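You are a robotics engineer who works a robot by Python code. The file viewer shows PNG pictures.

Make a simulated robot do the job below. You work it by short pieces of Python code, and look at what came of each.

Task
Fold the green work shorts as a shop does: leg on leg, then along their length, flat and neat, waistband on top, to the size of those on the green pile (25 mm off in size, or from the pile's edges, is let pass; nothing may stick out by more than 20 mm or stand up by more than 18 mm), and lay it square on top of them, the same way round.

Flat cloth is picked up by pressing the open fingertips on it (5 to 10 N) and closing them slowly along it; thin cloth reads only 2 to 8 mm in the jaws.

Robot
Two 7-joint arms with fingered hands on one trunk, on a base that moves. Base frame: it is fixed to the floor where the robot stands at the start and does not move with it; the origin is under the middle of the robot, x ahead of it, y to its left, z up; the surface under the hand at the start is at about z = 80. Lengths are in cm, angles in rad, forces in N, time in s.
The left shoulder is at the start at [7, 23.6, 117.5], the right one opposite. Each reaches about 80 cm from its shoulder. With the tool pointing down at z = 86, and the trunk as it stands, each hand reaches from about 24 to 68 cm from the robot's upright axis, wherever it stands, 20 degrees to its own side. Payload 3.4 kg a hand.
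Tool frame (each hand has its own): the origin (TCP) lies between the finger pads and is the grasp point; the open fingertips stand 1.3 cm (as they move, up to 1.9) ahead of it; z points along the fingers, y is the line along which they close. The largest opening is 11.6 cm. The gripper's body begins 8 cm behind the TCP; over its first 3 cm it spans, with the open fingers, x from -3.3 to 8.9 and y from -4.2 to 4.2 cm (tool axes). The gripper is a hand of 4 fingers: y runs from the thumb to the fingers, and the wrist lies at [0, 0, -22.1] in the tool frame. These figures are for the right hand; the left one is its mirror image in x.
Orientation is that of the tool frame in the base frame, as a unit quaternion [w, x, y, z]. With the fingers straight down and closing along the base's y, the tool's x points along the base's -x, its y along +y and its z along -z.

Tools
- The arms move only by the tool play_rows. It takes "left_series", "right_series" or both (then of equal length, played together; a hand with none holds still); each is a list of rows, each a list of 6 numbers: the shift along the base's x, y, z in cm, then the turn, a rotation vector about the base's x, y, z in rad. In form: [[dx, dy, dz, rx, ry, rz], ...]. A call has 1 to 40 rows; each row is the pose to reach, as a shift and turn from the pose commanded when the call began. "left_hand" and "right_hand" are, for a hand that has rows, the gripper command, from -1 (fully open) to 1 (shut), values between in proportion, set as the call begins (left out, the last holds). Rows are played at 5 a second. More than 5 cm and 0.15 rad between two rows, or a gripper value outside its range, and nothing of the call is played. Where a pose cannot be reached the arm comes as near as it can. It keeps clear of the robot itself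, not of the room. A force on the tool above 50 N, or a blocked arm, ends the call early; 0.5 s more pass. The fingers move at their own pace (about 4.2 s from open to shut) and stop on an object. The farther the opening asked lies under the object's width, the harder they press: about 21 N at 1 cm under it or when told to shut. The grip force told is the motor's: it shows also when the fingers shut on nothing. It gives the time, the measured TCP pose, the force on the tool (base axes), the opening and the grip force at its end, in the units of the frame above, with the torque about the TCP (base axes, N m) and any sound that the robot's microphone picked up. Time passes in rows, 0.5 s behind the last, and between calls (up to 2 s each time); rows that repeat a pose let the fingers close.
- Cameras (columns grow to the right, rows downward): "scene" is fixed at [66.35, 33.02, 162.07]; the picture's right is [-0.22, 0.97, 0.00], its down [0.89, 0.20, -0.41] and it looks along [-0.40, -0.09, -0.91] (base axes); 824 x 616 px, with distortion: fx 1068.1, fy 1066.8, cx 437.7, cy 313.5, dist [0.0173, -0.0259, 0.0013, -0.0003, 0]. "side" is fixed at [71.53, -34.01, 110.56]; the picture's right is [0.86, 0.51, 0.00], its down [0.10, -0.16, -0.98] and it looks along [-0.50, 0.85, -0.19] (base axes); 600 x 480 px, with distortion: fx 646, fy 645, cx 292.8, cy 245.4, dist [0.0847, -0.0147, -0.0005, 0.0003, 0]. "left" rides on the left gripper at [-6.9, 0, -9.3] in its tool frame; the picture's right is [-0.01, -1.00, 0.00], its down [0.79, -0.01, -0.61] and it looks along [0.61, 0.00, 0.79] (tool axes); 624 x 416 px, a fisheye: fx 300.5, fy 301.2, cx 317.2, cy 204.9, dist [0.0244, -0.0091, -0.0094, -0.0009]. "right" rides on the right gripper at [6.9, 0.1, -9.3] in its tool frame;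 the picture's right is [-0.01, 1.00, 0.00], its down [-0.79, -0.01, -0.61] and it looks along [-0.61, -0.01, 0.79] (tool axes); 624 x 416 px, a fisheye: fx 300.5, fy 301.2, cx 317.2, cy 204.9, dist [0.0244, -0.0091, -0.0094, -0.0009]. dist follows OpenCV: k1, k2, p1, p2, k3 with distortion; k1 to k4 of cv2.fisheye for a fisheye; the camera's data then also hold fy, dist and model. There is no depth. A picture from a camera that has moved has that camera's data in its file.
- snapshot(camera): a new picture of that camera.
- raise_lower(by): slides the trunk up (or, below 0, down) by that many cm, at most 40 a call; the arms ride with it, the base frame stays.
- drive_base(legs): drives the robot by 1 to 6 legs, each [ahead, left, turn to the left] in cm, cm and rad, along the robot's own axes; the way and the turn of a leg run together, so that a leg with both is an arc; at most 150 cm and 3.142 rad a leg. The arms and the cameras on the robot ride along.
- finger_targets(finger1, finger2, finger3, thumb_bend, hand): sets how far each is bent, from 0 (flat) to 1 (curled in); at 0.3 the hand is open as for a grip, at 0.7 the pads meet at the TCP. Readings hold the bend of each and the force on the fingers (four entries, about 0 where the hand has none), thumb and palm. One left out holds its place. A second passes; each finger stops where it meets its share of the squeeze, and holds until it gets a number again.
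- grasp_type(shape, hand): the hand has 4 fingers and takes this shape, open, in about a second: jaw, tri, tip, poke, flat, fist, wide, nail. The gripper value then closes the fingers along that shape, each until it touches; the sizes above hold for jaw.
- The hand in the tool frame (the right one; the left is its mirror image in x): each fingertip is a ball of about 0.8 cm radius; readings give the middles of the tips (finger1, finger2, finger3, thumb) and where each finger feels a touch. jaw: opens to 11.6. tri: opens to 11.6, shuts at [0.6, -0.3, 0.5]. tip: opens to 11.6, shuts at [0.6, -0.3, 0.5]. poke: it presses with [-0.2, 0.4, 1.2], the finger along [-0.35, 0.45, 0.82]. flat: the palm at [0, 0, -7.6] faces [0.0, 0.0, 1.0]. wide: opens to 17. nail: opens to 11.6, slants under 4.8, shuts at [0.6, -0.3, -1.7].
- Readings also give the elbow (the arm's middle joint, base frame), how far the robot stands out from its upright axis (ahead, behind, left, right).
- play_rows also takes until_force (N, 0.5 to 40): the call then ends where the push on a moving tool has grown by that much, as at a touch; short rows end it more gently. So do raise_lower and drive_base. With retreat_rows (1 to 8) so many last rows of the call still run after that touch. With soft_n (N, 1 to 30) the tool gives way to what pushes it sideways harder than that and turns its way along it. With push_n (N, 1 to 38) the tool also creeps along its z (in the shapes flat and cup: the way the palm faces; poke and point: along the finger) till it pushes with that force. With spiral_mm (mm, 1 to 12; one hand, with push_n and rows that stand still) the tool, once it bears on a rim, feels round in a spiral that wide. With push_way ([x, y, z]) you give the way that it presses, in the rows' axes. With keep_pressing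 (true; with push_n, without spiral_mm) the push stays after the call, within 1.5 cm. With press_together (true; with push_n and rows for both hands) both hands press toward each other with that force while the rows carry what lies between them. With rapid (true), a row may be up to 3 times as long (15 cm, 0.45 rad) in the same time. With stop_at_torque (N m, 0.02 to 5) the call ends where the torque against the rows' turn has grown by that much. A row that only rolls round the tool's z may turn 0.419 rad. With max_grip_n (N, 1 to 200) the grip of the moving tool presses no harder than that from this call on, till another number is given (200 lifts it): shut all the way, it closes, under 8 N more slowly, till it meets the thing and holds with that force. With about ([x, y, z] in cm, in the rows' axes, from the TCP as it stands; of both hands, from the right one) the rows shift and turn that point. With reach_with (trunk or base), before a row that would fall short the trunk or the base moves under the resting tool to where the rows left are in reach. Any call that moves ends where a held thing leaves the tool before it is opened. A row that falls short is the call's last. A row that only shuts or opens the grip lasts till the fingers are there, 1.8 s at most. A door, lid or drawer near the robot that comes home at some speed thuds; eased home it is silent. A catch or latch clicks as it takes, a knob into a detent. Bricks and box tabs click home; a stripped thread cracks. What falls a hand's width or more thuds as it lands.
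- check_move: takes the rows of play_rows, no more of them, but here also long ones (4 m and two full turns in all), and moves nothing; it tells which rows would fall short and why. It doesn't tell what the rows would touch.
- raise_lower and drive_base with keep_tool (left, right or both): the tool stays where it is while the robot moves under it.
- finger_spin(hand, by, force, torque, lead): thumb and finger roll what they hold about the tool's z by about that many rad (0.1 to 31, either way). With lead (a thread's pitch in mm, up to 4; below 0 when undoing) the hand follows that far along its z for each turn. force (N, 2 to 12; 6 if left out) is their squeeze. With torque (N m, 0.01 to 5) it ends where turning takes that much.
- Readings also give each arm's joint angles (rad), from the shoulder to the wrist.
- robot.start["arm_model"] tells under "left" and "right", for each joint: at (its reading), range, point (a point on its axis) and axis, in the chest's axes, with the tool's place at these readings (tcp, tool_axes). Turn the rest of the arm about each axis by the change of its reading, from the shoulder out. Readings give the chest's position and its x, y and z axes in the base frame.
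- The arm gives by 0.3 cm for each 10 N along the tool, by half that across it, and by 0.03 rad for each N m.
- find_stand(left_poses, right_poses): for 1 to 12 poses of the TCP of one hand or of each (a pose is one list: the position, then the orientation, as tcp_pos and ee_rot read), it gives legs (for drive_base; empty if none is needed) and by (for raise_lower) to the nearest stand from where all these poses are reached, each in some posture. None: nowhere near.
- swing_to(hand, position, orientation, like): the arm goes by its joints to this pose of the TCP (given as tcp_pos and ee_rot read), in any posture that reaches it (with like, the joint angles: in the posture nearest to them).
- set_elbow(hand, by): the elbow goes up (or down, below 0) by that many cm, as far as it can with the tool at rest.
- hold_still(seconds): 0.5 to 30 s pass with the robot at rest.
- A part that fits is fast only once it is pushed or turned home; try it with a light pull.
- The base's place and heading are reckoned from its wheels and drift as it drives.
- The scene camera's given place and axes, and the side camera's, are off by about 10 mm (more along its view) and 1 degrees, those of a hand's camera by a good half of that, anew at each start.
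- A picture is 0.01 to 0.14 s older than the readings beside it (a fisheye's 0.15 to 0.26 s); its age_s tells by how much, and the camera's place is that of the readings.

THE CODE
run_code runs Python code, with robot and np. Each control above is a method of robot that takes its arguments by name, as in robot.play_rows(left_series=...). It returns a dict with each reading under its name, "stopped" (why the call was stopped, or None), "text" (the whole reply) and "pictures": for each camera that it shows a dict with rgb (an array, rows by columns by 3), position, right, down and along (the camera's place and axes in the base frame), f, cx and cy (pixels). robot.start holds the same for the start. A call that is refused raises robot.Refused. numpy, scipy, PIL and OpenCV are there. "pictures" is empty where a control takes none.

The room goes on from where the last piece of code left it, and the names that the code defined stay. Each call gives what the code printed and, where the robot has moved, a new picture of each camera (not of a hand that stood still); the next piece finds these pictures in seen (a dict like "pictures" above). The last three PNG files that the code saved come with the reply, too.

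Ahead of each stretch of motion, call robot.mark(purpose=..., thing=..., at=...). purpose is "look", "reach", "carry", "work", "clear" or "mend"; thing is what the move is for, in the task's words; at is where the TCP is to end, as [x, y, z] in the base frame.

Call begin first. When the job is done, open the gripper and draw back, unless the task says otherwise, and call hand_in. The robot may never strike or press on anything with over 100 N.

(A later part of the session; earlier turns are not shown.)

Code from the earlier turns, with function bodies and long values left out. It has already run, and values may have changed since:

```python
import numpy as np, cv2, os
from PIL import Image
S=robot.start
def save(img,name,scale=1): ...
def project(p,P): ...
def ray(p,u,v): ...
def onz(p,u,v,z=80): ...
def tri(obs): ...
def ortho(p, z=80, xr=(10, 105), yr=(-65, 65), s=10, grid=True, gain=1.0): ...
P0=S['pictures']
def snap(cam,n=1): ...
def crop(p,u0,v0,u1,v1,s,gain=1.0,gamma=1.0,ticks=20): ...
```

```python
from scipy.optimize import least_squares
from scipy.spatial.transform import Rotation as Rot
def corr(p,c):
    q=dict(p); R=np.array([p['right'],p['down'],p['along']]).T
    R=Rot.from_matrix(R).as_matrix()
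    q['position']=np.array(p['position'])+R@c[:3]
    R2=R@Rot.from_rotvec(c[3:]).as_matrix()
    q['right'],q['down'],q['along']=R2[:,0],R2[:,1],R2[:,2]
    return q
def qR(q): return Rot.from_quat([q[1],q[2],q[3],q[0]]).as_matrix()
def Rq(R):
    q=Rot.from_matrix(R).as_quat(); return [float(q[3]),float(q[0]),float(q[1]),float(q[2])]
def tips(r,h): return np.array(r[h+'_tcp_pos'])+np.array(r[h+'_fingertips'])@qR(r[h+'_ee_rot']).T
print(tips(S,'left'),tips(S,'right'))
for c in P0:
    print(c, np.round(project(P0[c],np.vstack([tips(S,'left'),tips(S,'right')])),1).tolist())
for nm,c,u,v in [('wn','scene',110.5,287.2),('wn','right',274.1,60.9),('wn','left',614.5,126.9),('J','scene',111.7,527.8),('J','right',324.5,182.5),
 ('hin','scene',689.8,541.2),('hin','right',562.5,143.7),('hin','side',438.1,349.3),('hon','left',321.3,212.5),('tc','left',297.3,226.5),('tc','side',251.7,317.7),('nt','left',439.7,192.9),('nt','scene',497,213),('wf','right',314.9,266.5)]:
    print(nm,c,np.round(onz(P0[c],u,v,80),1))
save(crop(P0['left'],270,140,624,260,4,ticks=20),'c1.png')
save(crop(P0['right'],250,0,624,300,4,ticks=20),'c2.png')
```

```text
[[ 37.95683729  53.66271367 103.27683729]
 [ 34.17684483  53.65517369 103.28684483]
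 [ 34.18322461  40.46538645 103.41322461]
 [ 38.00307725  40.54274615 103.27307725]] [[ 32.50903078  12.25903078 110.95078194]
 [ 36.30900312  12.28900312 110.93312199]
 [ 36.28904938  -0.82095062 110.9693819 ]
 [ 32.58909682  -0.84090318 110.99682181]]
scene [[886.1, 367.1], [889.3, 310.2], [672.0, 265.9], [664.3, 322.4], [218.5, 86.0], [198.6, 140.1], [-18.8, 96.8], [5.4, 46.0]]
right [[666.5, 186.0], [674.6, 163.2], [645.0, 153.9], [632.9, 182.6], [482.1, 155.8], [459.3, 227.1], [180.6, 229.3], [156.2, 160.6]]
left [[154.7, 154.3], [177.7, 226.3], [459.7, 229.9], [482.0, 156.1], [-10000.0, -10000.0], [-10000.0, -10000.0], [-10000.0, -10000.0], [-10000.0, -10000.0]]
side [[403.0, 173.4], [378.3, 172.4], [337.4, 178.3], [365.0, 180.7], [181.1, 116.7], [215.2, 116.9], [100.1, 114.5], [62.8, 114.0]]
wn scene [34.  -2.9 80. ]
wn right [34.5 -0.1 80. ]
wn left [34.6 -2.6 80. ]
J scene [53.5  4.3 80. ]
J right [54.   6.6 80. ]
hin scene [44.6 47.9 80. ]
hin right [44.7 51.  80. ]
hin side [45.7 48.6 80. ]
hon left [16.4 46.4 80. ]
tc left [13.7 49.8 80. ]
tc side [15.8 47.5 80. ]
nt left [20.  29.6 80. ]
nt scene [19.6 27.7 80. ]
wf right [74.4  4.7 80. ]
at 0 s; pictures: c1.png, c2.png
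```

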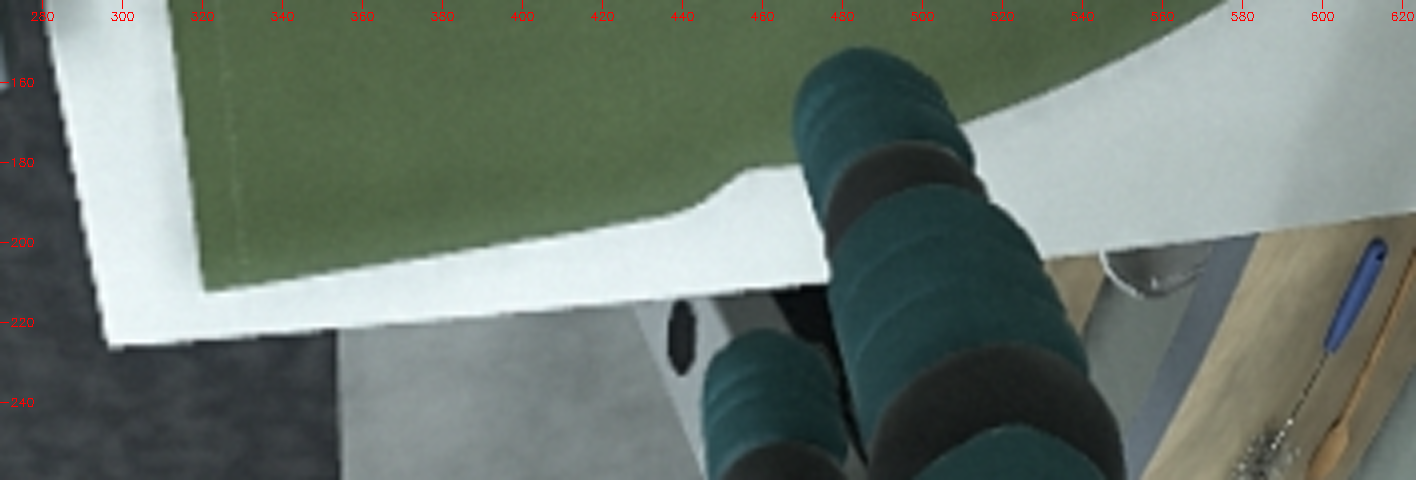

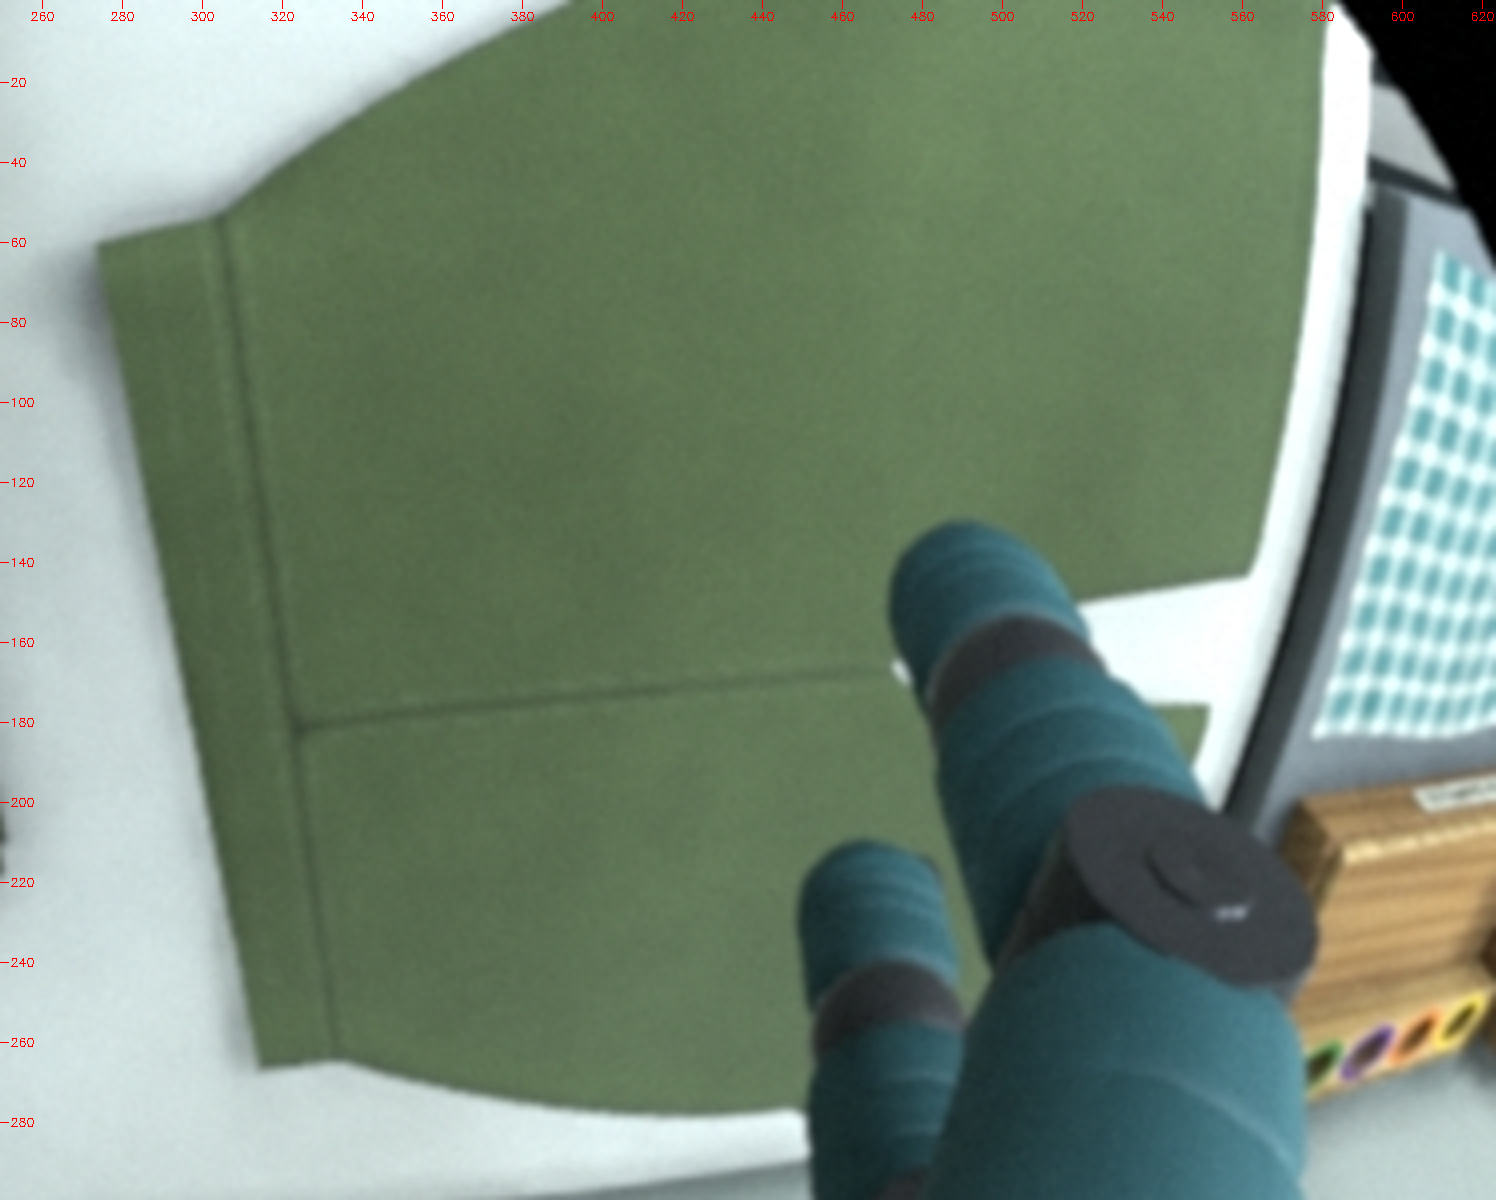

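```python
CAMS=['scene','side','left','right']
obs=[('wn','scene',110.5,287.2),('wn','right',273.6,60.5),('wn','left',614.5,126.9),
('J','scene',111.7,527.8),('J','right',324,181.6),
('wj','scene',160.7,290.2),('wj','right',305.3,53),('wj','left',598.5,126.5),
('cr','scene',438.2,561.2),('cr','side',434.1,408.9),('cr','right',472,166),
('hin','scene',689.8,541.2),('hin','right',562.2,143.2),('hin','side',438.1,349.3),
('hif','right',552,175.6),('hif','side',490.9,356.9),
('hon','left',320.8,212.5),('hon','side',256.5,320.0),
('tc','left',297,226.5),('tc','side',251.7,317.7),
('nt','left',441,192.6),('nt','scene',495,213.3),('nb','left',456,181.8),('nb','scene',467,225.8),('wf','right',314.3,266.5)]
tipobs=[('right',0,'right',493,150),('right',1,'right',468.5,227),('right',2,'right',165,230),('right',3,'right',137,155),
('left',0,'left',153.5,168),('left',1,'left',179.5,239),('left',2,'left',463.5,240),('left',3,'left',488,170),
('left',3,'scene',638.3,303.3),('left',2,'scene',646.3,248.3),('right',1,'scene',166.3,121.3),('right',0,'scene',188.3,69.8),
('left',2,'side',335.7,182.1),('left',3,'side',361.7,184.1),('left',1,'side',376.1,175.7),('left',0,'side',400.5,176.9),
('right',3,'side',54.9,121.7),('right',2,'side',92.9,122.5),('right',0,'side',176.9,122.9),('right',1,'side',210.9,122.9)]
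names=sorted({o[0] for o in obs})
x0=[0]*24+[80.3,0.4,0]
for n in names:
    o=[o for o in obs if o[0]==n][0]; x0+=list(onz(P0[o[1]],o[2],o[3])[:2])
def res(x):
    C={c:corr(P0[c],x[6*i:6*i+6]) for i,c in enumerate(CAMS)}
    r=[]
    for i,c in enumerate(CAMS):
        s=1.0 if i<2 else 0.55
        r+=list(x[6*i:6*i+3]/(s*np.array([0.7,0.7,1.2])))+list(x[6*i+3:6*i+6]/(s*0.015))
    z=x[24]; r.append((z-80.3)/1.0)
    for n,c,u,v in obs:
        k=names.index(n); P=[x[27+2*k],x[28+2*k],z-(0.4 if n=='tc' else 0)]
        r+=list((project(C[c],P)-[u,v])/(1.0 if n not in('nt','nb','cr','hon') else 2))
    for h,i,c,u,v in tipobs:
        t=np.array(S[h+'_fingertips'][i]); t=t+[0,np.sign(t[1])*x[25],x[26]]
        P=np.array(S[h+'_tcp_pos'])+qR(S[h+'_ee_rot'])@t
        r+=list((project(C[c],P)-[u,v])/2.5)
    return np.array(r)
sol=least_squares(res,np.array(x0,float),loss='soft_l1')
x=sol.x; CC={c:x[6*i:6*i+6].copy() for i,c in enumerate(CAMS)}
for c in CAMS: print(c,np.round(CC[c][:3],2),np.round(np.degrees(CC[c][3:]),2))
print('z,d',x[24:27]); F={n:x[27+2*k:29+2*k] for k,n in enumerate(names)}
for n in F: print(n,np.round(F[n],2))
print(np.round(res(x)[25:],1))
cov=np.linalg.inv(sol.jac.T@sol.jac); print(np.round(np.sqrt(np.diag(cov))[24:],2))
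```

```text
scene [ 0.22 -0.12  0.29] [-0.87  1.24  0.15]
side [ 0.4  -0.77  0.2 ] [ 0.08 -0.04  0.16]
left [ 0.05 -0.37 -0.1 ] [ 0.02 -0.68 -0.16]
right [0.2  0.22 0.84] [-0.16 -0.09  0.33]
z,d [ 8.04584571e+01  4.67463421e-02 -3.00547385e-01]
J [54.    6.81]
cr [51.13 31.5 ]
hif [52.38 50.66]
hin [45.52 49.98]
hon [17.31 47.01]
nb [22.66 28.02]
nt [20.9  30.11]
tc [14.28 50.33]
wf [74.19  4.63]
wj [34.24  4.26]
wn [34.93  0.12]
[-0.   0.5 -0.6 -0.9 -2.  -0.3 -0.4 -0.   1.3 -0.2  0.2  0.1 -0.4  0.1
 -0.1 -0.  -0.3 -0.3  0.3 -0.1  0.8  0.4  0.1 -0.4 -0.6  1.   0.2 -0.2
  0.1  0.3 -0.1  0.  -0.4 -0.2 -0.3  1.6  0.1 -0.1  0.  -0.4  0.6  0.1
  0.3  0.   1.4  0.4  0.5  0.2 -0.   0.   0.1 -0.5 -0.3 -0.2  0.4  0.2
  0.1  0.6  0.2 -0.2 -0.5 -0.4  0.2  1.   0.  -0.  -0.2  0.9 -0.3  0.1
  0.5  0.1 -0.2 -1.4 -0.5  0.2  0.2  0.3  0.   0.1  0.1  0.1  0.3 -0.1
 -0.  -0.2 -0.1 -0.1 -0.1  0. ]
[0.46 0.07 0.39 0.2  0.18 0.2  0.21 0.21 0.4  0.18 0.25 0.39 0.33 0.27
 0.25 0.27 0.23 0.34 0.25 0.51 0.31 0.19 0.17 0.21 0.19]
at 0 s; pictures: none, as the robot has not moved
```

```python
def cam(p,c): return corr(p,CC[c])
C0={c:cam(P0[c],c) for c in CAMS}
def ony(p,u,v,y):
    d=ray(p,u,v); o=np.array(p['position']); return o+d*(y-o[1])/d[1]
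print('mast',ony(C0['scene'],267,0,0.1),ony(C0['scene'],295.7,155,0.1))
print('table edge',[np.round(onz(C0['scene'],u,v,80),1) for u,v in [(0,129),(368,161.5),(690,190.5),(733,276),(736,440)]])
for z in [5,15,25,35]:
    pts=np.array([onz(C0['scene'],u/2,v/2,z)[:2] for u,v in [(355,288),(385,252),(428,226),(782,258),(830,270),(870,297),(902,337)]])
    A=np.c_[2*pts,np.ones(len(pts))]; s=np.linalg.lstsq(A,(pts**2).sum(1),rcond=None)[0]
    print(z,'base circle',s[:2],np.sqrt(s[2]+s[0]**2+s[1]**2))
for z in [82,83,84,85,86]:
    a,b,c,d=[onz(C0['right'],u,v,z)[:2] for u,v in [(214,116.5),(246.5,224.3),(81.5,157),(226,269)]]
    print(z,np.round([a,b,c,d],1).tolist(),'w',round(np.linalg.norm(a-b),1),'L',round(np.linalg.norm(a-c),1))
print('bottom',[np.round(onz(C0['right'],u,v,80)[:2],1) for u,v in [(225.5,112),(251.5,209.5),(88,144.5),(229.7,257)]])
def ori(yaw,tilt=0,tdir=0):
    # yaw: base direction of tool y; tilt of the fingers toward base direction tdir
    y=np.array([np.cos(yaw),np.sin(yaw),0]); z=np.array([0,0,-1.]); R=np.c_[np.cross(y,z),y,z]
    ax=np.array([np.sin(tdir),-np.cos(tdir),0])
    return Rot.from_rotvec(ax*tilt).as_matrix()@R
TH=np.radians(6.6)
for tilt in [0,0.3,0.6]:
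  for yl,yr in [(TH,TH),(TH+np.pi,TH+np.pi)]:
    r=robot.find_stand(left_poses=[[75,51,82]+Rq(ori(yl,tilt,TH)),[22,45,82]+Rq(ori(yl))],right_poses=[[69,7,82]+Rq(ori(yr,tilt,TH)),[38,3,82]+Rq(ori(yr))])
    print(tilt,round(yl,2),r if r is None else r.get('text'))
```

```text
mast [-6.7642748   0.1        67.70069274] [-6.39988381  0.1        36.41484107]
table edge [array([ 22. , -14.8,  80. ]), array([18., 18., 80.]), array([14.6, 46.4, 80. ]), array([22.1, 51. , 80. ]), array([36.6, 52.7, 80. ])]
5 base circle [-6.28348645 -3.62165411] 30.28258367891438
15 base circle [-1.67038571 -1.27526301] 28.351996467884522
25 base circle [2.94271503 1.0711281 ] 26.4214092568547
35 base circle [7.55581577 3.4175192 ] 24.490822045824835
82 [[41.9, -8.5], [61.4, -6.7], [46.2, -35.8], [73.4, -13.2]] w 19.6 L 27.6
83 [[41.5, -8.1], [60.6, -6.4], [45.7, -34.7], [72.2, -12.7]] w 19.1 L 26.9
84 [[41.2, -7.8], [59.7, -6.1], [45.2, -33.6], [71.1, -12.2]] w 18.6 L 26.2
85 [[40.8, -7.4], [58.8, -5.7], [44.8, -32.5], [69.9, -11.7]] w 18.1 L 25.4
86 [[40.4, -7.0], [58.0, -5.4], [44.3, -31.4], [68.7, -11.2]] w 17.6 L 24.7
bottom [array([42.1, -7.4]), array([59.8, -5.9]), array([ 44.8, -35. ]), array([ 72. , -12.5])]
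0 0.12 legs: None
by: None
0 3.26 legs: None
by: None
0.3 0.12 legs: [[15.0, 15.0, 0.0]]
by: 10.0
0.3 3.26 legs: [[15.0, 15.0, 0.0]]
by: 10.0
0.6 0.12 legs: [[15.0, 15.0, 0.0]]
by: 10.0
0.6 3.26 legs: [[15.0, 15.0, 0.0]]
by: 10.0
at 0 s; pictures: scene, side
```

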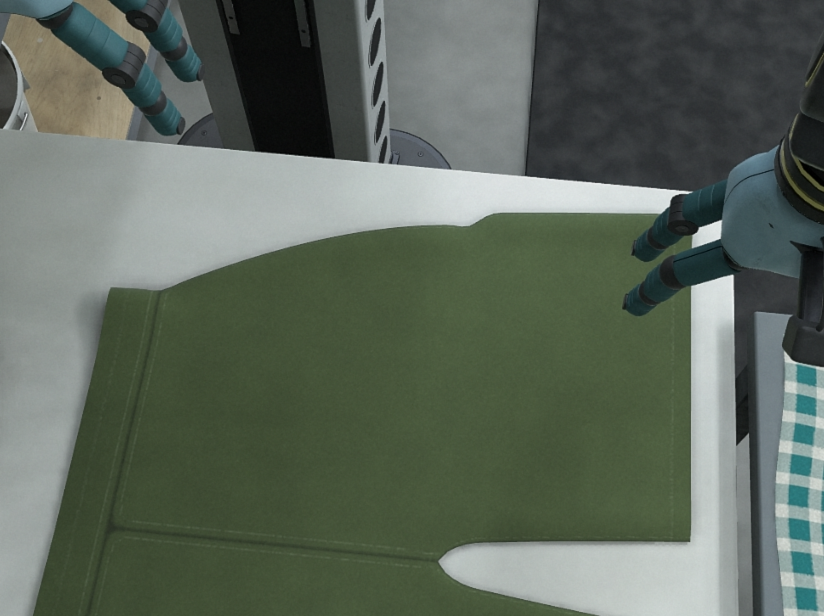

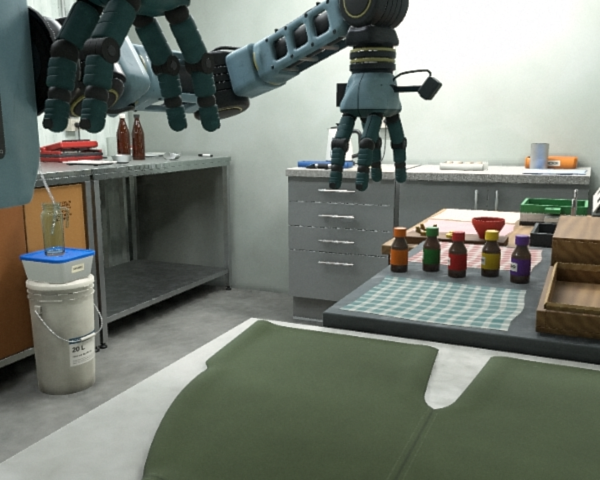

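```python
L=snap('left',4); Rr=snap('right',4)
save(crop(L,420,150,624,416,5,gain=1.5,gamma=0.8),'c1.png')
save(crop(Rr,0,0,200,130,6,gain=1.0,gamma=1),'c2.png')
for x in [70,75,80,85,90,100,110]:
    r=robot.find_stand(left_poses=[[x,51,82]+Rq(ori(TH))])
    r2=robot.find_stand(right_poses=[[x,-30,82]+Rq(ori(TH))])
    print(x,r['legs'],r['by'],'|',r2['legs'],r2['by'])
```

```text
70 [[15.0, 15.0, 0.0], [0.0, 0.0, -0.262]] 0.0 | [[22.5, 0.0, 0.0]] 0.0
75 [[15.0, 15.0, 0.0], [0.0, 0.0, -0.262]] -10.0 | [[22.5, 0.0, 0.0]] -10.0
80 [[15.0, 15.0, 0.0], [0.0, 0.0, -0.262]] -10.0 | [[15.0, 0.0, 0.0], [0.0, 0.0, 0.524]] -10.0
85 None None | [[15.0, 0.0, 0.0], [0.0, 0.0, 0.524]] -10.0
90 None None | None None
100 None None | None None
110 [[120.0, 75.0, 0.0], [0.0, 0.0, 1.047]] 0.0 | None None
at 0 s; pictures: scene, side, c1.png, c2.png
```

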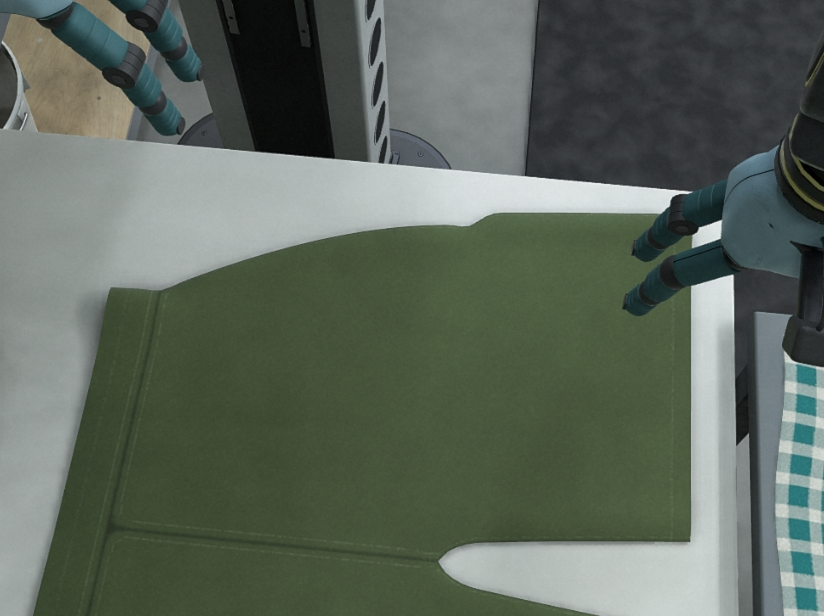

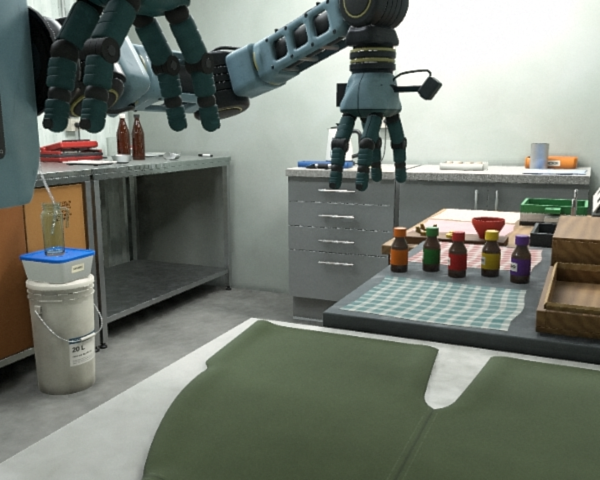

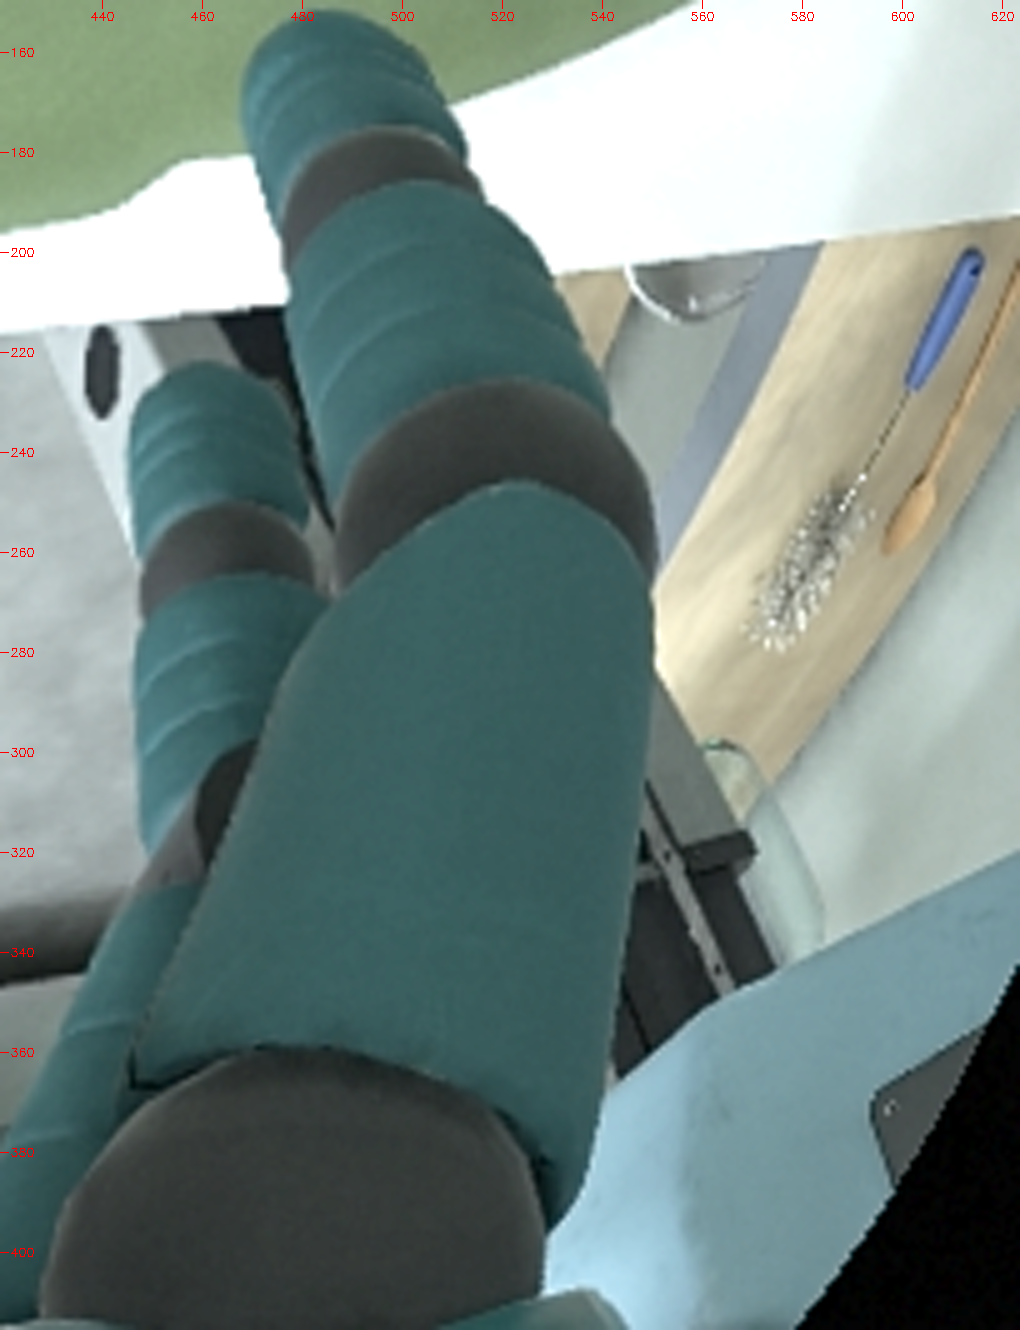

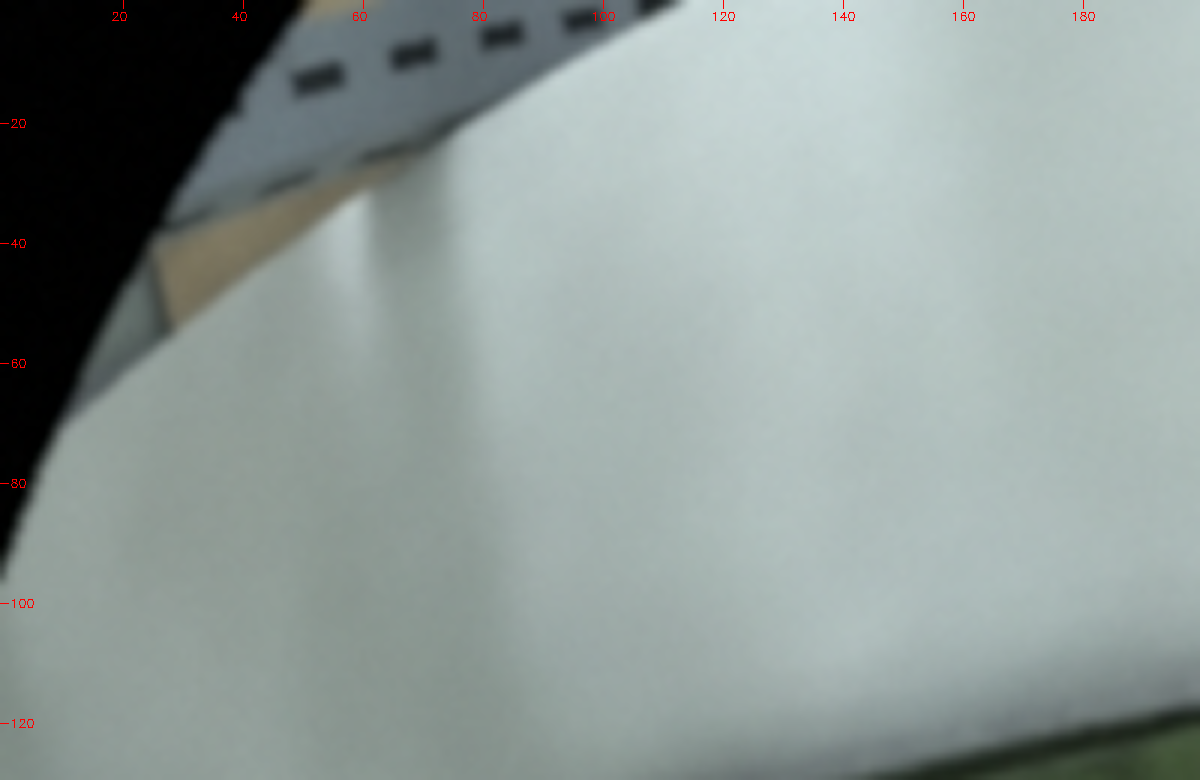

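```python
AM=S['arm_model']
def fk(h,q):
    m=AM[h]; R=np.eye(3); t=np.zeros(3); pts=[]
    for i in range(7):
        a=np.array(m['axis'][i]); a=a/np.linalg.norm(a); p=np.array(m['point'][i])
        pts.append(R@p+t)
        Ri=Rot.from_rotvec(a*(q[i]-m['at'][i])).as_matrix()
        t=t+R@(p-Ri@p); R=R@Ri
    return R@np.array(m['tcp'])+t, R@Rot.from_matrix(np.array(m['tool_axes']).T).as_matrix(), np.array(pts)
def Rz(a): return Rot.from_rotvec([0,0,a]).as_matrix()
def ik(h,pos,R,stand,q0,dz=0):
    c=np.array([stand[0]+0.4,stand[1]+0.25,117.48+dz]); B=Rz(stand[2])
    pl=B.T@(np.array(pos)-c); Rl=B.T@R
    rg=np.array(AM[h]['range']); lo,hi=rg[:,0]+0.05,rg[:,1]-0.05
    q0=np.clip(q0,lo+1e-3,hi-1e-3)
    def f(q):
        p,Rr,_=fk(h,q); return np.r_[p-pl,20*Rot.from_matrix(Rr@Rl.T).as_rotvec(),0.3*(q-q0)]
    s=least_squares(f,q0,bounds=(lo,hi)); p,Rr,pts=fk(h,s.x)
    return s.x,np.linalg.norm(s.fun[:6]),pts@B.T+c
O=np.array([54.56,2.38]); EU=np.array([np.cos(TH),np.sin(TH)]); EV=np.array([-np.sin(TH),np.cos(TH)])
def W(a,v,z): return np.r_[O+a*EU+v*EV,z]     # a: from the seam, + away from the robot; v: from the waist
def AV(p): d=np.array(p[:2])-O; return np.array([d@EU,d@EV])
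for n in F: print(n,np.round(AV(F[n]),2))
np.set_printoptions(precision=2,suppress=True,linewidth=160)
for h,r,v in [('left',26.2,45.2),('right',14.4,3.1)]:
    q=np.array(S[h+'_joint angles'])
    for nm,p,st in [('grasp',W(-r-2,v,82),(0,0,0)),('mid',W(-r/2,v,82+r*.6),(0,0,0)),('apex',W(0,v,82+r),(0,0,0)),('apex2',W(0,v,82+r),(18,8,-.15)),('mid2',W(r/2,v,82+r*.6),(18,8,-.15)),('end',W(r,v,82.3),(18,8,-.15)),('end+4',W(r+4,v,82.3),(18,8,-.15))]:
        q,e,pts=ik(h,p,ori(TH),st,q); print(h,nm,p,q,round(e,2),'elbow',pts[3])
for z in [10,15,20,25]: print(z,onz(C0['scene'],141,98,z),onz(C0['scene'],127,138,z))
print([ (z,ony(C0['left'],583,199,y),ony(C0['left'],551,266,y)) for z,y in [(0,-35),(0,-40),(0,-45)]])
```

```text
J [-0.05  4.46]
cr [-0.06 29.33]
hif [ 3.38 48.21]
hin [-3.51 48.33]
hon [-31.87  48.61]
nb [-28.74  29.14]
nt [-30.25  31.42]
tc [-34.51  52.26]
wf [19.76 -0.02]
wj [-19.97   4.2 ]
wn [-1.976e+01  1.000e-02]
left grasp [21.35 44.04 82.  ] [-1.1   0.73  0.82  2.33  1.03 -1.52  0.17] 0.02 elbow [ -8.95  43.37 107.18]
left mid [36.35 45.77 97.72] [-0.85  1.41  0.99  1.97  1.53 -1.73  0.39] 0.01 elbow [  6.7   51.02 115.07]
left apex [ 49.36  47.28 108.2 ] [-0.96  2.01  1.11  1.26  1.78 -1.74  0.21] 0.01 elbow [ 19.41  47.23 124.6 ]
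left apex2 [ 49.36  47.28 108.2 ] [-1.1   1.07  1.66  2.33  1.77 -1.96  0.57] 3.25 elbow [ 22.93  56.9  113.02]
left mid2 [62.38 48.79 97.72] [-1.1   1.48  1.2   1.89  1.56 -1.67  0.5 ] 0.0 elbow [ 33.31  57.45 116.74]
left end [75.39 50.29 82.3 ] [-1.1   2.43  0.02  1.2   2.68 -0.75 -0.04] 1.26 elbow [ 50.85  44.94 124.47]
left end+4 [79.36 50.75 82.3 ] [-1.1   2.47  0.    1.17  2.74 -0.71 -0.07] 3.66 elbow [ 51.31  44.07 124.77]
right grasp [37.91  3.57 82.  ] [ 1.44  0.16 -1.86  1.66  1.41 -1.28  1.43] 0.01 elbow [ 34.28 -25.29 113.23]
right mid [47.05  4.63 90.64] [ 1.55  0.08 -1.7   1.32  1.59 -1.44  1.13] 0.01 elbow [ 34.64 -22.95 116.66]
right apex [54.2   5.46 96.4 ] [ 1.62 -0.13 -1.63  0.81  1.65 -1.56  0.82] 0.01 elbow [ 33.91 -17.32 118.67]
right apex2 [54.2   5.46 96.4 ] [ 1.66  0.25 -1.62  1.85  1.65 -1.52  1.34] 0.01 elbow [ 47.74 -24.3  119.74]
right mid2 [61.36  6.29 90.64] [ 1.56  0.13 -1.7   1.51  1.57 -1.44  1.11] 0.0 elbow [ 48.59 -21.12 116.77]
right end [68.51  7.11 82.3 ] [ 1.39 -0.11 -1.77  0.94  1.52 -1.32  0.81] 0.01 elbow [ 48.42 -14.55 112.01]
right end+4 [72.48  7.57 82.3 ] [ 1.33 -0.35 -1.7   0.42  1.52 -1.35  0.53] 0.09 elbow [ 46.98  -7.93 111.27]
10 [-26.69 -35.14  10.  ] [-18.63 -34.86  10.  ]
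15 [-23.64 -32.89  15.  ] [-15.84 -32.62  15.  ]
20 [-20.58 -30.64  20.  ] [-13.05 -30.38  20.  ]
25 [-17.53 -28.39  25.  ] [-10.26 -28.14  25.  ]
[(0, array([  3.52, -35.  ,  56.3 ]), array([-23.86, -35.  ,  58.83])), (0, array([  1.1 , -40.  ,  52.85]), array([-27.95, -40.  ,  55.54])), (0, array([ -1.32, -45.  ,  49.4 ]), array([-32.04, -45.  ,  52.25]))]
at 0 s; pictures: none, as the robot has not moved
```

```python
last=S
def pose(h,r=None):
    r=r or last; return np.array(r[h+'_tcp_pos'],float),qR(r[h+'_ee_rot'])
def rows_to(h,poses,ref=None):
    p0,R0=ref or pose(h)
    return [[float(x) for x in np.r_[np.array(p)-p0,Rot.from_matrix(R@R0.T).as_rotvec()]] for p,R in poses]
def emu(p,R,st,dz):
    B=Rz(st[2]); return B.T@(np.array(p)-[st[0],st[1],dz]),B.T@R
def arc(r,t,pw=1.2):
    # t 0..1 ; returns (a, height)
    th=np.pi*t; c,s=np.cos(th),np.sin(th); k=(abs(c)**pw+abs(s)**pw)**(-1/pw)
    return -r*k*c, r*k*s
for dz in [0,6,12]:
  for st in [(18,8,-.15)]:
    ser={}
    for h,r,v in [('left',26.2,45.2),('right',14.4,3.1)]:
        ps=[emu(W(-r-2,v,90),ori(TH),(0,0,0),dz),emu(W(-r,v,82),ori(TH),(0,0,0),dz)]
        for t in [.15,.3,.4,.5]:
            a,hh=arc(r,t); ps.append(emu(W(a,v,82+hh),ori(TH),(0,0,0),dz))
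        for t in [.5,.6,.7,.85,1]:
            a,hh=arc(r,t); ps.append(emu(W(a,v,82+hh),ori(TH),st,dz))
        ps.append(emu(W(r+4,v,82.5),ori(TH),st,dz))
        ser[h+'_series']=rows_to(h,ps)
    r=robot.check_move(**ser); print(dz,st,r['text'])
print(r.keys())
```

```text
0 (18, 8, -0.15) left hand would fall short: row 7, 11, 12 (row 7: joint 1, 6 at its end (1 is at the shoulder); short by 6.2 cm and 0.052 rad; another posture of the arm reaches the last pose; with reach_with the robot looks for a place from which the rows are in reach)
left fingertips at the last pose, as now bent (base frame): [[61.0, 51.2, 82.1], [60.0, 54.9, 82.1], [47.3, 51.4, 82.1], [48.3, 47.8, 82.1]]
right fingertips at the last pose, as now bent (base frame): [[59.7, 11.2, 82.1], [60.7, 7.5, 82.1], [47.9, 4.0, 82.0], [46.9, 7.7, 82.0]]
6 (18, 8, -0.15) right hand would fall short: row 12 (row 12: joint 2 at its end (1 is at the shoulder); short by 1.8 cm and 0.0 rad; the last pose is in reach with the trunk moved by -10.0 cm; with reach_with the robot looks for a place from which the rows are in reach)
left fingertips at the last pose, as now bent (base frame): [[61.0, 51.2, 76.1], [60.0, 54.9, 76.1], [47.3, 51.4, 76.1], [48.3, 47.8, 76.1]]
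right fingertips at the last pose, as now bent (base frame): [[59.7, 11.2, 76.1], [60.7, 7.5, 76.1], [47.9, 4.0, 76.0], [46.9, 7.7, 76.0]]
12 (18, 8, -0.15) left hand would fall short: row 12 (row 12: the arm is stretched; short by 2.5 cm and 0.0 rad; the last pose is in reach with the trunk moved by -5.0 cm; with reach_with the robot looks for a place from which the rows are in reach)
right hand would fall short: row 11, 12 (row 11: the arm is stretched; short by 0.6 cm and 0.0 rad; the last pose is in reach with the trunk moved by -15.0 cm; with reach_with the robot looks for a place from which the rows are in reach)
left fingertips at the last pose, as now bent (base frame): [[61.0, 51.2, 70.1], [60.0, 54.9, 70.1], [47.3, 51.4, 70.1], [48.3, 47.8, 70.1]]
right fingertips at the last pose, as now bent (base frame): [[59.7, 11.2, 70.1], [60.7, 7.5, 70.1], [47.9, 4.0, 70.0], [46.9, 7.7, 70.0]]
dict_keys(['stopped', 'text', 'left hand would fall short', 'right hand would fall short', 'left fingertips at the last pose, as now bent (base frame)', 'right fingertips at the last pose, as now bent (base frame)', 'pictures'])
at 0 s; pictures: scene, side
```

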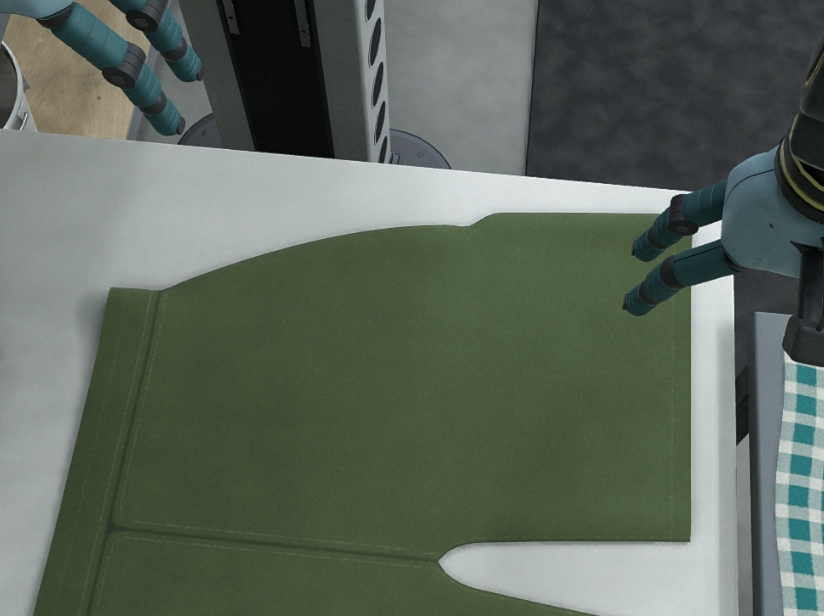

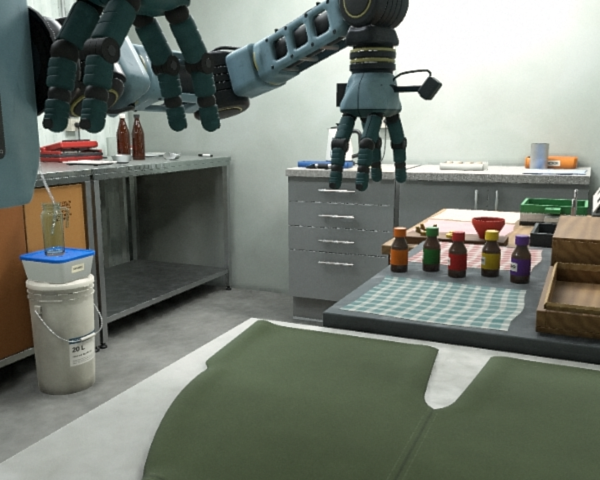

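```python
def short(r): return {k[:5]:v for k,v in r.items() if 'short' in k} or 'ok'
for dz in [5,7,9]:
  for st in [(17,12,-.1),(18,11,-.1),(18,10,-.05)]:
    ser={}
    for h,r,v in [('left',26.2,45.2),('right',14.4,3.1)]:
        ps=[emu(W(-r-2,v,90),ori(TH),(0,0,0),dz),emu(W(-r,v,82),ori(TH),(0,0,0),dz)]
        for t in [.15,.3,.4,.5]:
            a,hh=arc(r,t); ps.append(emu(W(a,v,82+hh),ori(TH),(0,0,0),dz))
        for t in [.5,.6,.7,.85,1]:
            a,hh=arc(r,t); ps.append(emu(W(a,v,82+hh),ori(TH),st,dz))
        ps.append(emu(W(r+2,v,82.5),ori(TH),st,dz)); ps.append(emu(W(r+4,v,82.5),ori(TH),st,dz))
        ser[h+'_series']=rows_to(h,ps)
    r=robot.check_move(**ser); print(dz,st,short(r))
```

```text
5 (17, 12, -0.1) {'left ': 'row 11, 12, 13 (row 11: joint 1, 2 at its end (1 is at the shoulder); short by 5.1 cm and 0.0 rad; another posture of the arm reaches the last pose; with reach_with the robot looks for a place from which the rows are in reach)'}
5 (18, 11, -0.1) {'left ': 'row 11, 12, 13 (row 11: joint 1 at its end (1 is at the shoulder); short by 4.6 cm and 0.0 rad; another posture of the arm reaches the last pose; with reach_with the robot looks for a place from which the rows are in reach)'}
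5 (18, 10, -0.05) {'left ': 'row 11, 12, 13 (row 11: joint 1, 2 at its end (1 is at the shoulder); short by 5.8 cm and 0.0 rad; the last pose is in reach with the trunk moved by -5.0 cm; with reach_with the robot looks for a place from which the rows are in reach)'}
7 (17, 12, -0.1) {'left ': 'row 13 (row 13: the arm is stretched; short by 0.7 cm and 0.0 rad; the last pose is in reach with the trunk moved by -5.0 cm; with reach_with the robot looks for a place from which the rows are in reach)'}
7 (18, 11, -0.1) ok
7 (18, 10, -0.05) {'left ': 'row 11, 12, 13 (row 11: joint 1, 2 at its end (1 is at the shoulder); short by 7.2 cm and 0.0 rad; the last pose is in reach with the trunk moved by -5.0 cm; with reach_with the robot looks for a place from which the rows are in reach)'}
9 (17, 12, -0.1) {'left ': 'row 13 (row 13: the arm is stretched; short by 1.5 cm and 0.0 rad; the last pose is in reach with the trunk moved by -5.0 cm; with reach_with the robot looks for a place from which the rows are in reach)', 'right': 'row 13 (row 13: the arm is stretched; short by 0.6 cm and 0.0 rad; the last pose is in reach with the trunk moved by -5.0 cm; with reach_with the robot looks for a place from which the rows are in reach)'}
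9 (18, 11, -0.1) {'left ': 'row 13 (row 13: the arm is stretched; short by 0.8 cm and 0.0 rad; the last pose is in reach with the trunk moved by -5.0 cm; with reach_with the robot looks for a place from which the rows are in reach)'}
9 (18, 10, -0.05) {'left ': 'row 13 (row 13: the arm is stretched; short by 2.1 cm and 0.0 rad; the last pose is in reach with the trunk moved by -10.0 cm; with reach_with the robot looks for a place from which the rows are in reach)'}
at 0 s; pictures: scene, side
```

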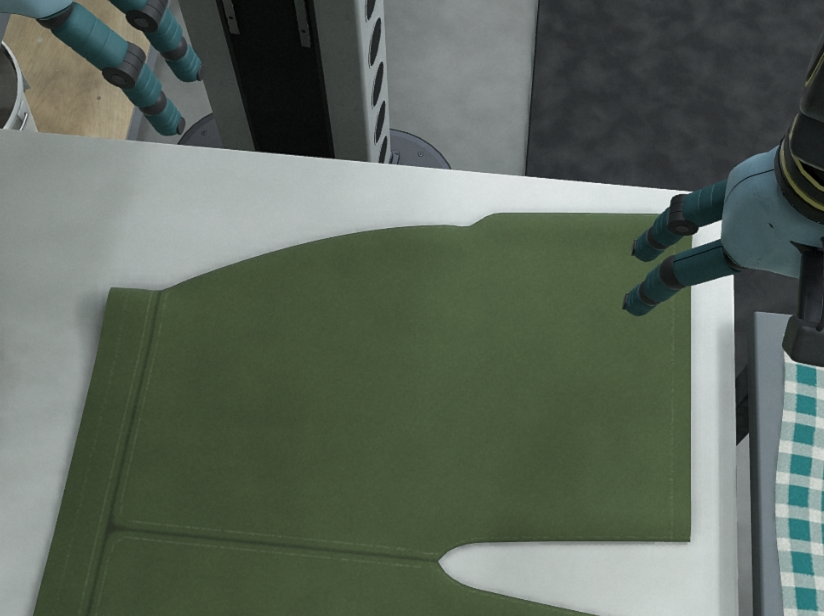

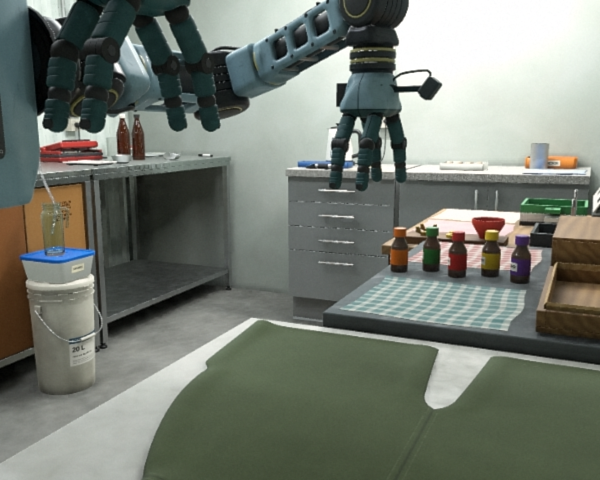

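```python
from scipy.spatial.transform import Slerp
LOG=[]
def show(r):
    global last
    last=r; LOG.append(r)
    print('t',r['time_s'],'stopped',r['stopped'],'base',r.get('robot x, y, heading'),'chest',r.get('chest position'))
    for h in ['left','right']:
        p=np.array(r[h+'_tcp_pos']); R=qR(r[h+'_ee_rot'])
        print(' ',h,p,'av',AV(p),'yaw',round(np.degrees(np.arctan2(R[1,1],R[0,1])),1),'z',R[:,2],'F',r[h+'_wrist_force'],'open',r[h+'_opening'],'grip',r[h+'_grasp_force'],'ff',r[h+'_finger forces'],'\n     q',r[h+'_joint angles'])
    for k in r:
        if any(s in k for s in ['short','sound','mean','touch','note']): print('  ',k,r[k])
def ease(n): t=np.arange(1,n+1)/n; return t*t*(3-2*t)
def line(h,p1,R1,n,start=None,e=True):
    p0,R0=start or pose(h); s=ease(n) if e else np.arange(1,n+1)/n
    rv=Rot.from_matrix(R1@R0.T).as_rotvec()
    return [(p0+(np.array(p1)-p0)*k,Rot.from_rotvec(rv*k).as_matrix()@R0) for k in s]
def play(L=None,R=None,check=True,**kw):
    a={}
    if L is not None: a['left_series']=rows_to('left',L)
    if R is not None: a['right_series']=rows_to('right',R)
    if check:
        c=short(robot.check_move(**a))
        if c!='ok': print('NOT PLAYED',c); return None
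    r=robot.play_rows(**a,**kw); show(r); return r
def g(op): return float(1-2*op/11.6)
robot.mark(purpose='reach',thing='green work shorts',at=[float(x) for x in W(-16.3,3.1,81.8)])
show(robot.raise_lower(by=9)); PH=[(snap('left',2),snap('right',2),last)]
r=play(line('left',W(-27,45.2,92),ori(TH),16),line('right',W(-16.3,3.1,97),ori(TH),16),left_hand=g(3.9),right_hand=g(3.9))
print(r['text'])
```

```text
t 1.8 stopped None base [-0.16, -0.04, 0.003] chest [0.28, 0.24, 126.52]
  left [ 36.07  47.1  112.74] av [-13.23  46.55] yaw 90.1 z [-0. -0. -1.] F [0.7, 0.5, -0.1] open 11.59 grip 0.0 ff [0.0, 0.1, 0.0, 0.0, 0.0, 0.0] 
     q [-0.997, 1.457, 1.306, 1.913, 1.616, -1.88, 1.817]
  right [ 34.46   5.73 120.36] av [-19.58   5.64] yaw 90.0 z [-0. -0. -1.] F [0.1, -0.7, -1.0] open 11.59 grip 0.1 ff [0.1, 0.1, 0.0, 0.0, 0.1, 0.0] 
     q [1.962, 0.134, -1.435, 1.674, 1.979, -1.709, 0.024]
t 6.3 stopped None base [-0.16, -0.04, 0.003] chest [0.18, 0.18, 126.51]
  left [22.41 44.06 92.21] av [-27.15  45.1 ] yaw 6.6 z [ 0.   -0.01 -1.  ] F [0.3, 0.1, 0.6] open 3.8 grip 0.0 ff [0.0, 0.0, 0.0, 0.0, 0.1, 0.0] 
     q [-0.937, 0.663, 0.799, 2.33, 0.995, -1.67, 0.133]
  right [37.82  3.49 97.12] av [-16.5    3.03] yaw 6.6 z [ 0.01 -0.   -1.  ] F [-0.1, -0.9, -0.6] open 3.8 grip 0.1 ff [0.0, 0.0, 0.0, 0.1, 0.0, 0.0] 
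     q [1.702, 0.161, -1.911, 1.754, 1.635, -1.236, 1.449]
time_s: 6.3
left_tcp_pos: [22.41, 44.06, 92.21]
left_ee_rot: [0.002, 0.665, 0.747, -0.002]
left_wrist_force: [0.3, 0.1, 0.6]
left_wrist_torque: [-0.01, 0.05, 0.02]
left_opening: 3.8
left_grasp_force: 0.0
left_shape: jaw
left_bend: [0.57, 0.57, 0.57, 0.57]
left_finger forces: [0.0, 0.0, 0.0, 0.0, 0.1, 0.0]
left_fingertips: [[-1.9, 2.83, 0.56], [1.9, 2.77, 0.46], [1.92, -2.74, 0.51], [-1.91, -2.78, 0.47]]
left_joint angles: [-0.937, 0.663, 0.799, 2.33, 0.995, -1.67, 0.133]
left_elbow: [-8.2, 42.1, 112.9]
right_tcp_pos: [37.82, 3.49, 97.12]
right_ee_rot: [0.004, 0.665, 0.747, 0.001]
right_wrist_force: [-0.1, -0.9, -0.6]
right_wrist_torque: [0.13, -0.01, 0.0]
right_opening: 3.8
right_grasp_force: 0.1
right_shape: jaw
right_bend: [0.56, 0.56, 0.56, 0.57]
right_finger forces: [0.0, 0.0, 0.0, 0.1, 0.0, 0.0]
right_fingertips: [[1.89, 2.82, 0.48], [-1.83, 2.79, 0.52], [-1.9, -2.74, 0.48], [1.86, -2.66, 0.45]]
right_joint angles: [1.702, 0.161, -1.911, 1.754, 1.635, -1.236, 1.449]
right_elbow: [34.3, -25.3, 129.1]
left joints allow a turn about the tool's z of: [3.142, -3.142]
right joints allow a turn about the tool's z of: [1.571, -4.363]
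trunk travel left (down, up): [-77.2, 16.8]
robot x, y, heading: [-0.16, -0.04, 0.003]
stands out: [44.0, 26.0, 50.0, 31.0]
chest position: [0.18, 0.18, 126.51]
chest axes: [[1.0, 0.0, -0.0014], [0.0, 1.0, -0.0014], [0.0014, 0.0014, 1.0]]
at 6 s; pictures: scene, right, left, side
```

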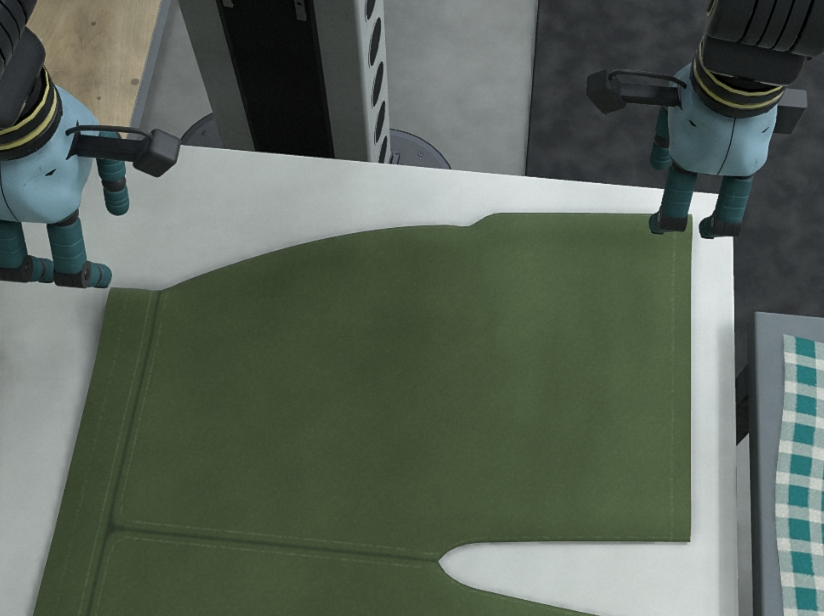

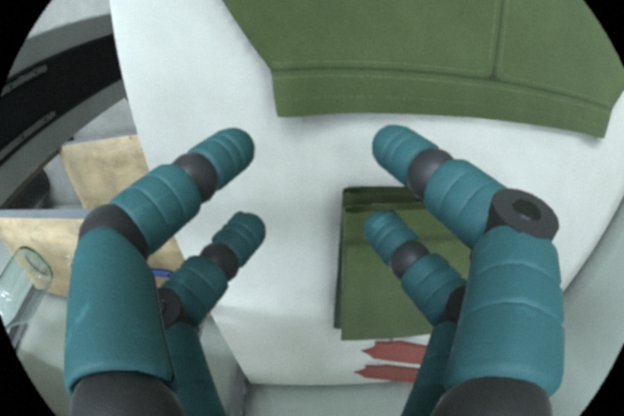

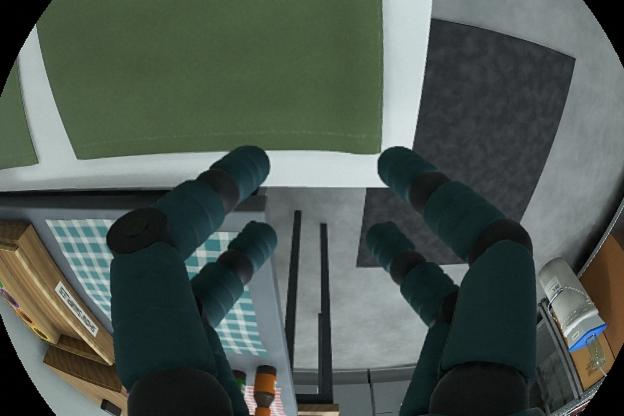

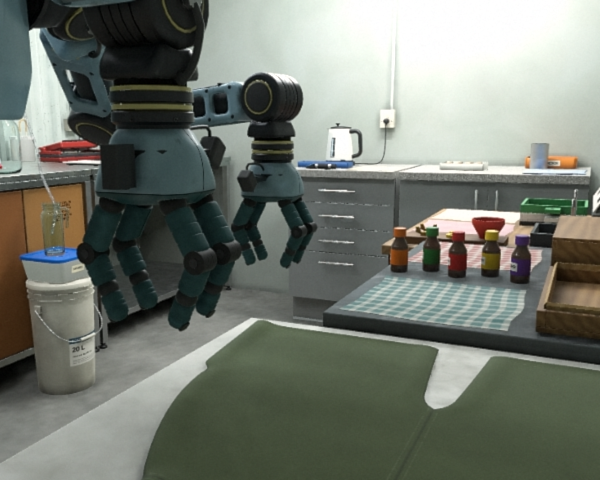

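```python
PH.append((snap('left',3),snap('right',3),last))
save(crop(PH[1][1],250,40,624,360,4,gain=1.2),'c1.png')
save(crop(PH[1][0],0,100,460,230,3,gain=1.2),'c2.png')
save(crop(PH[0][1],60,40,624,300,3,gain=1.2),'c3.png')
```

```text
at 6 s; pictures: c1.png, c2.png, c3.png
```

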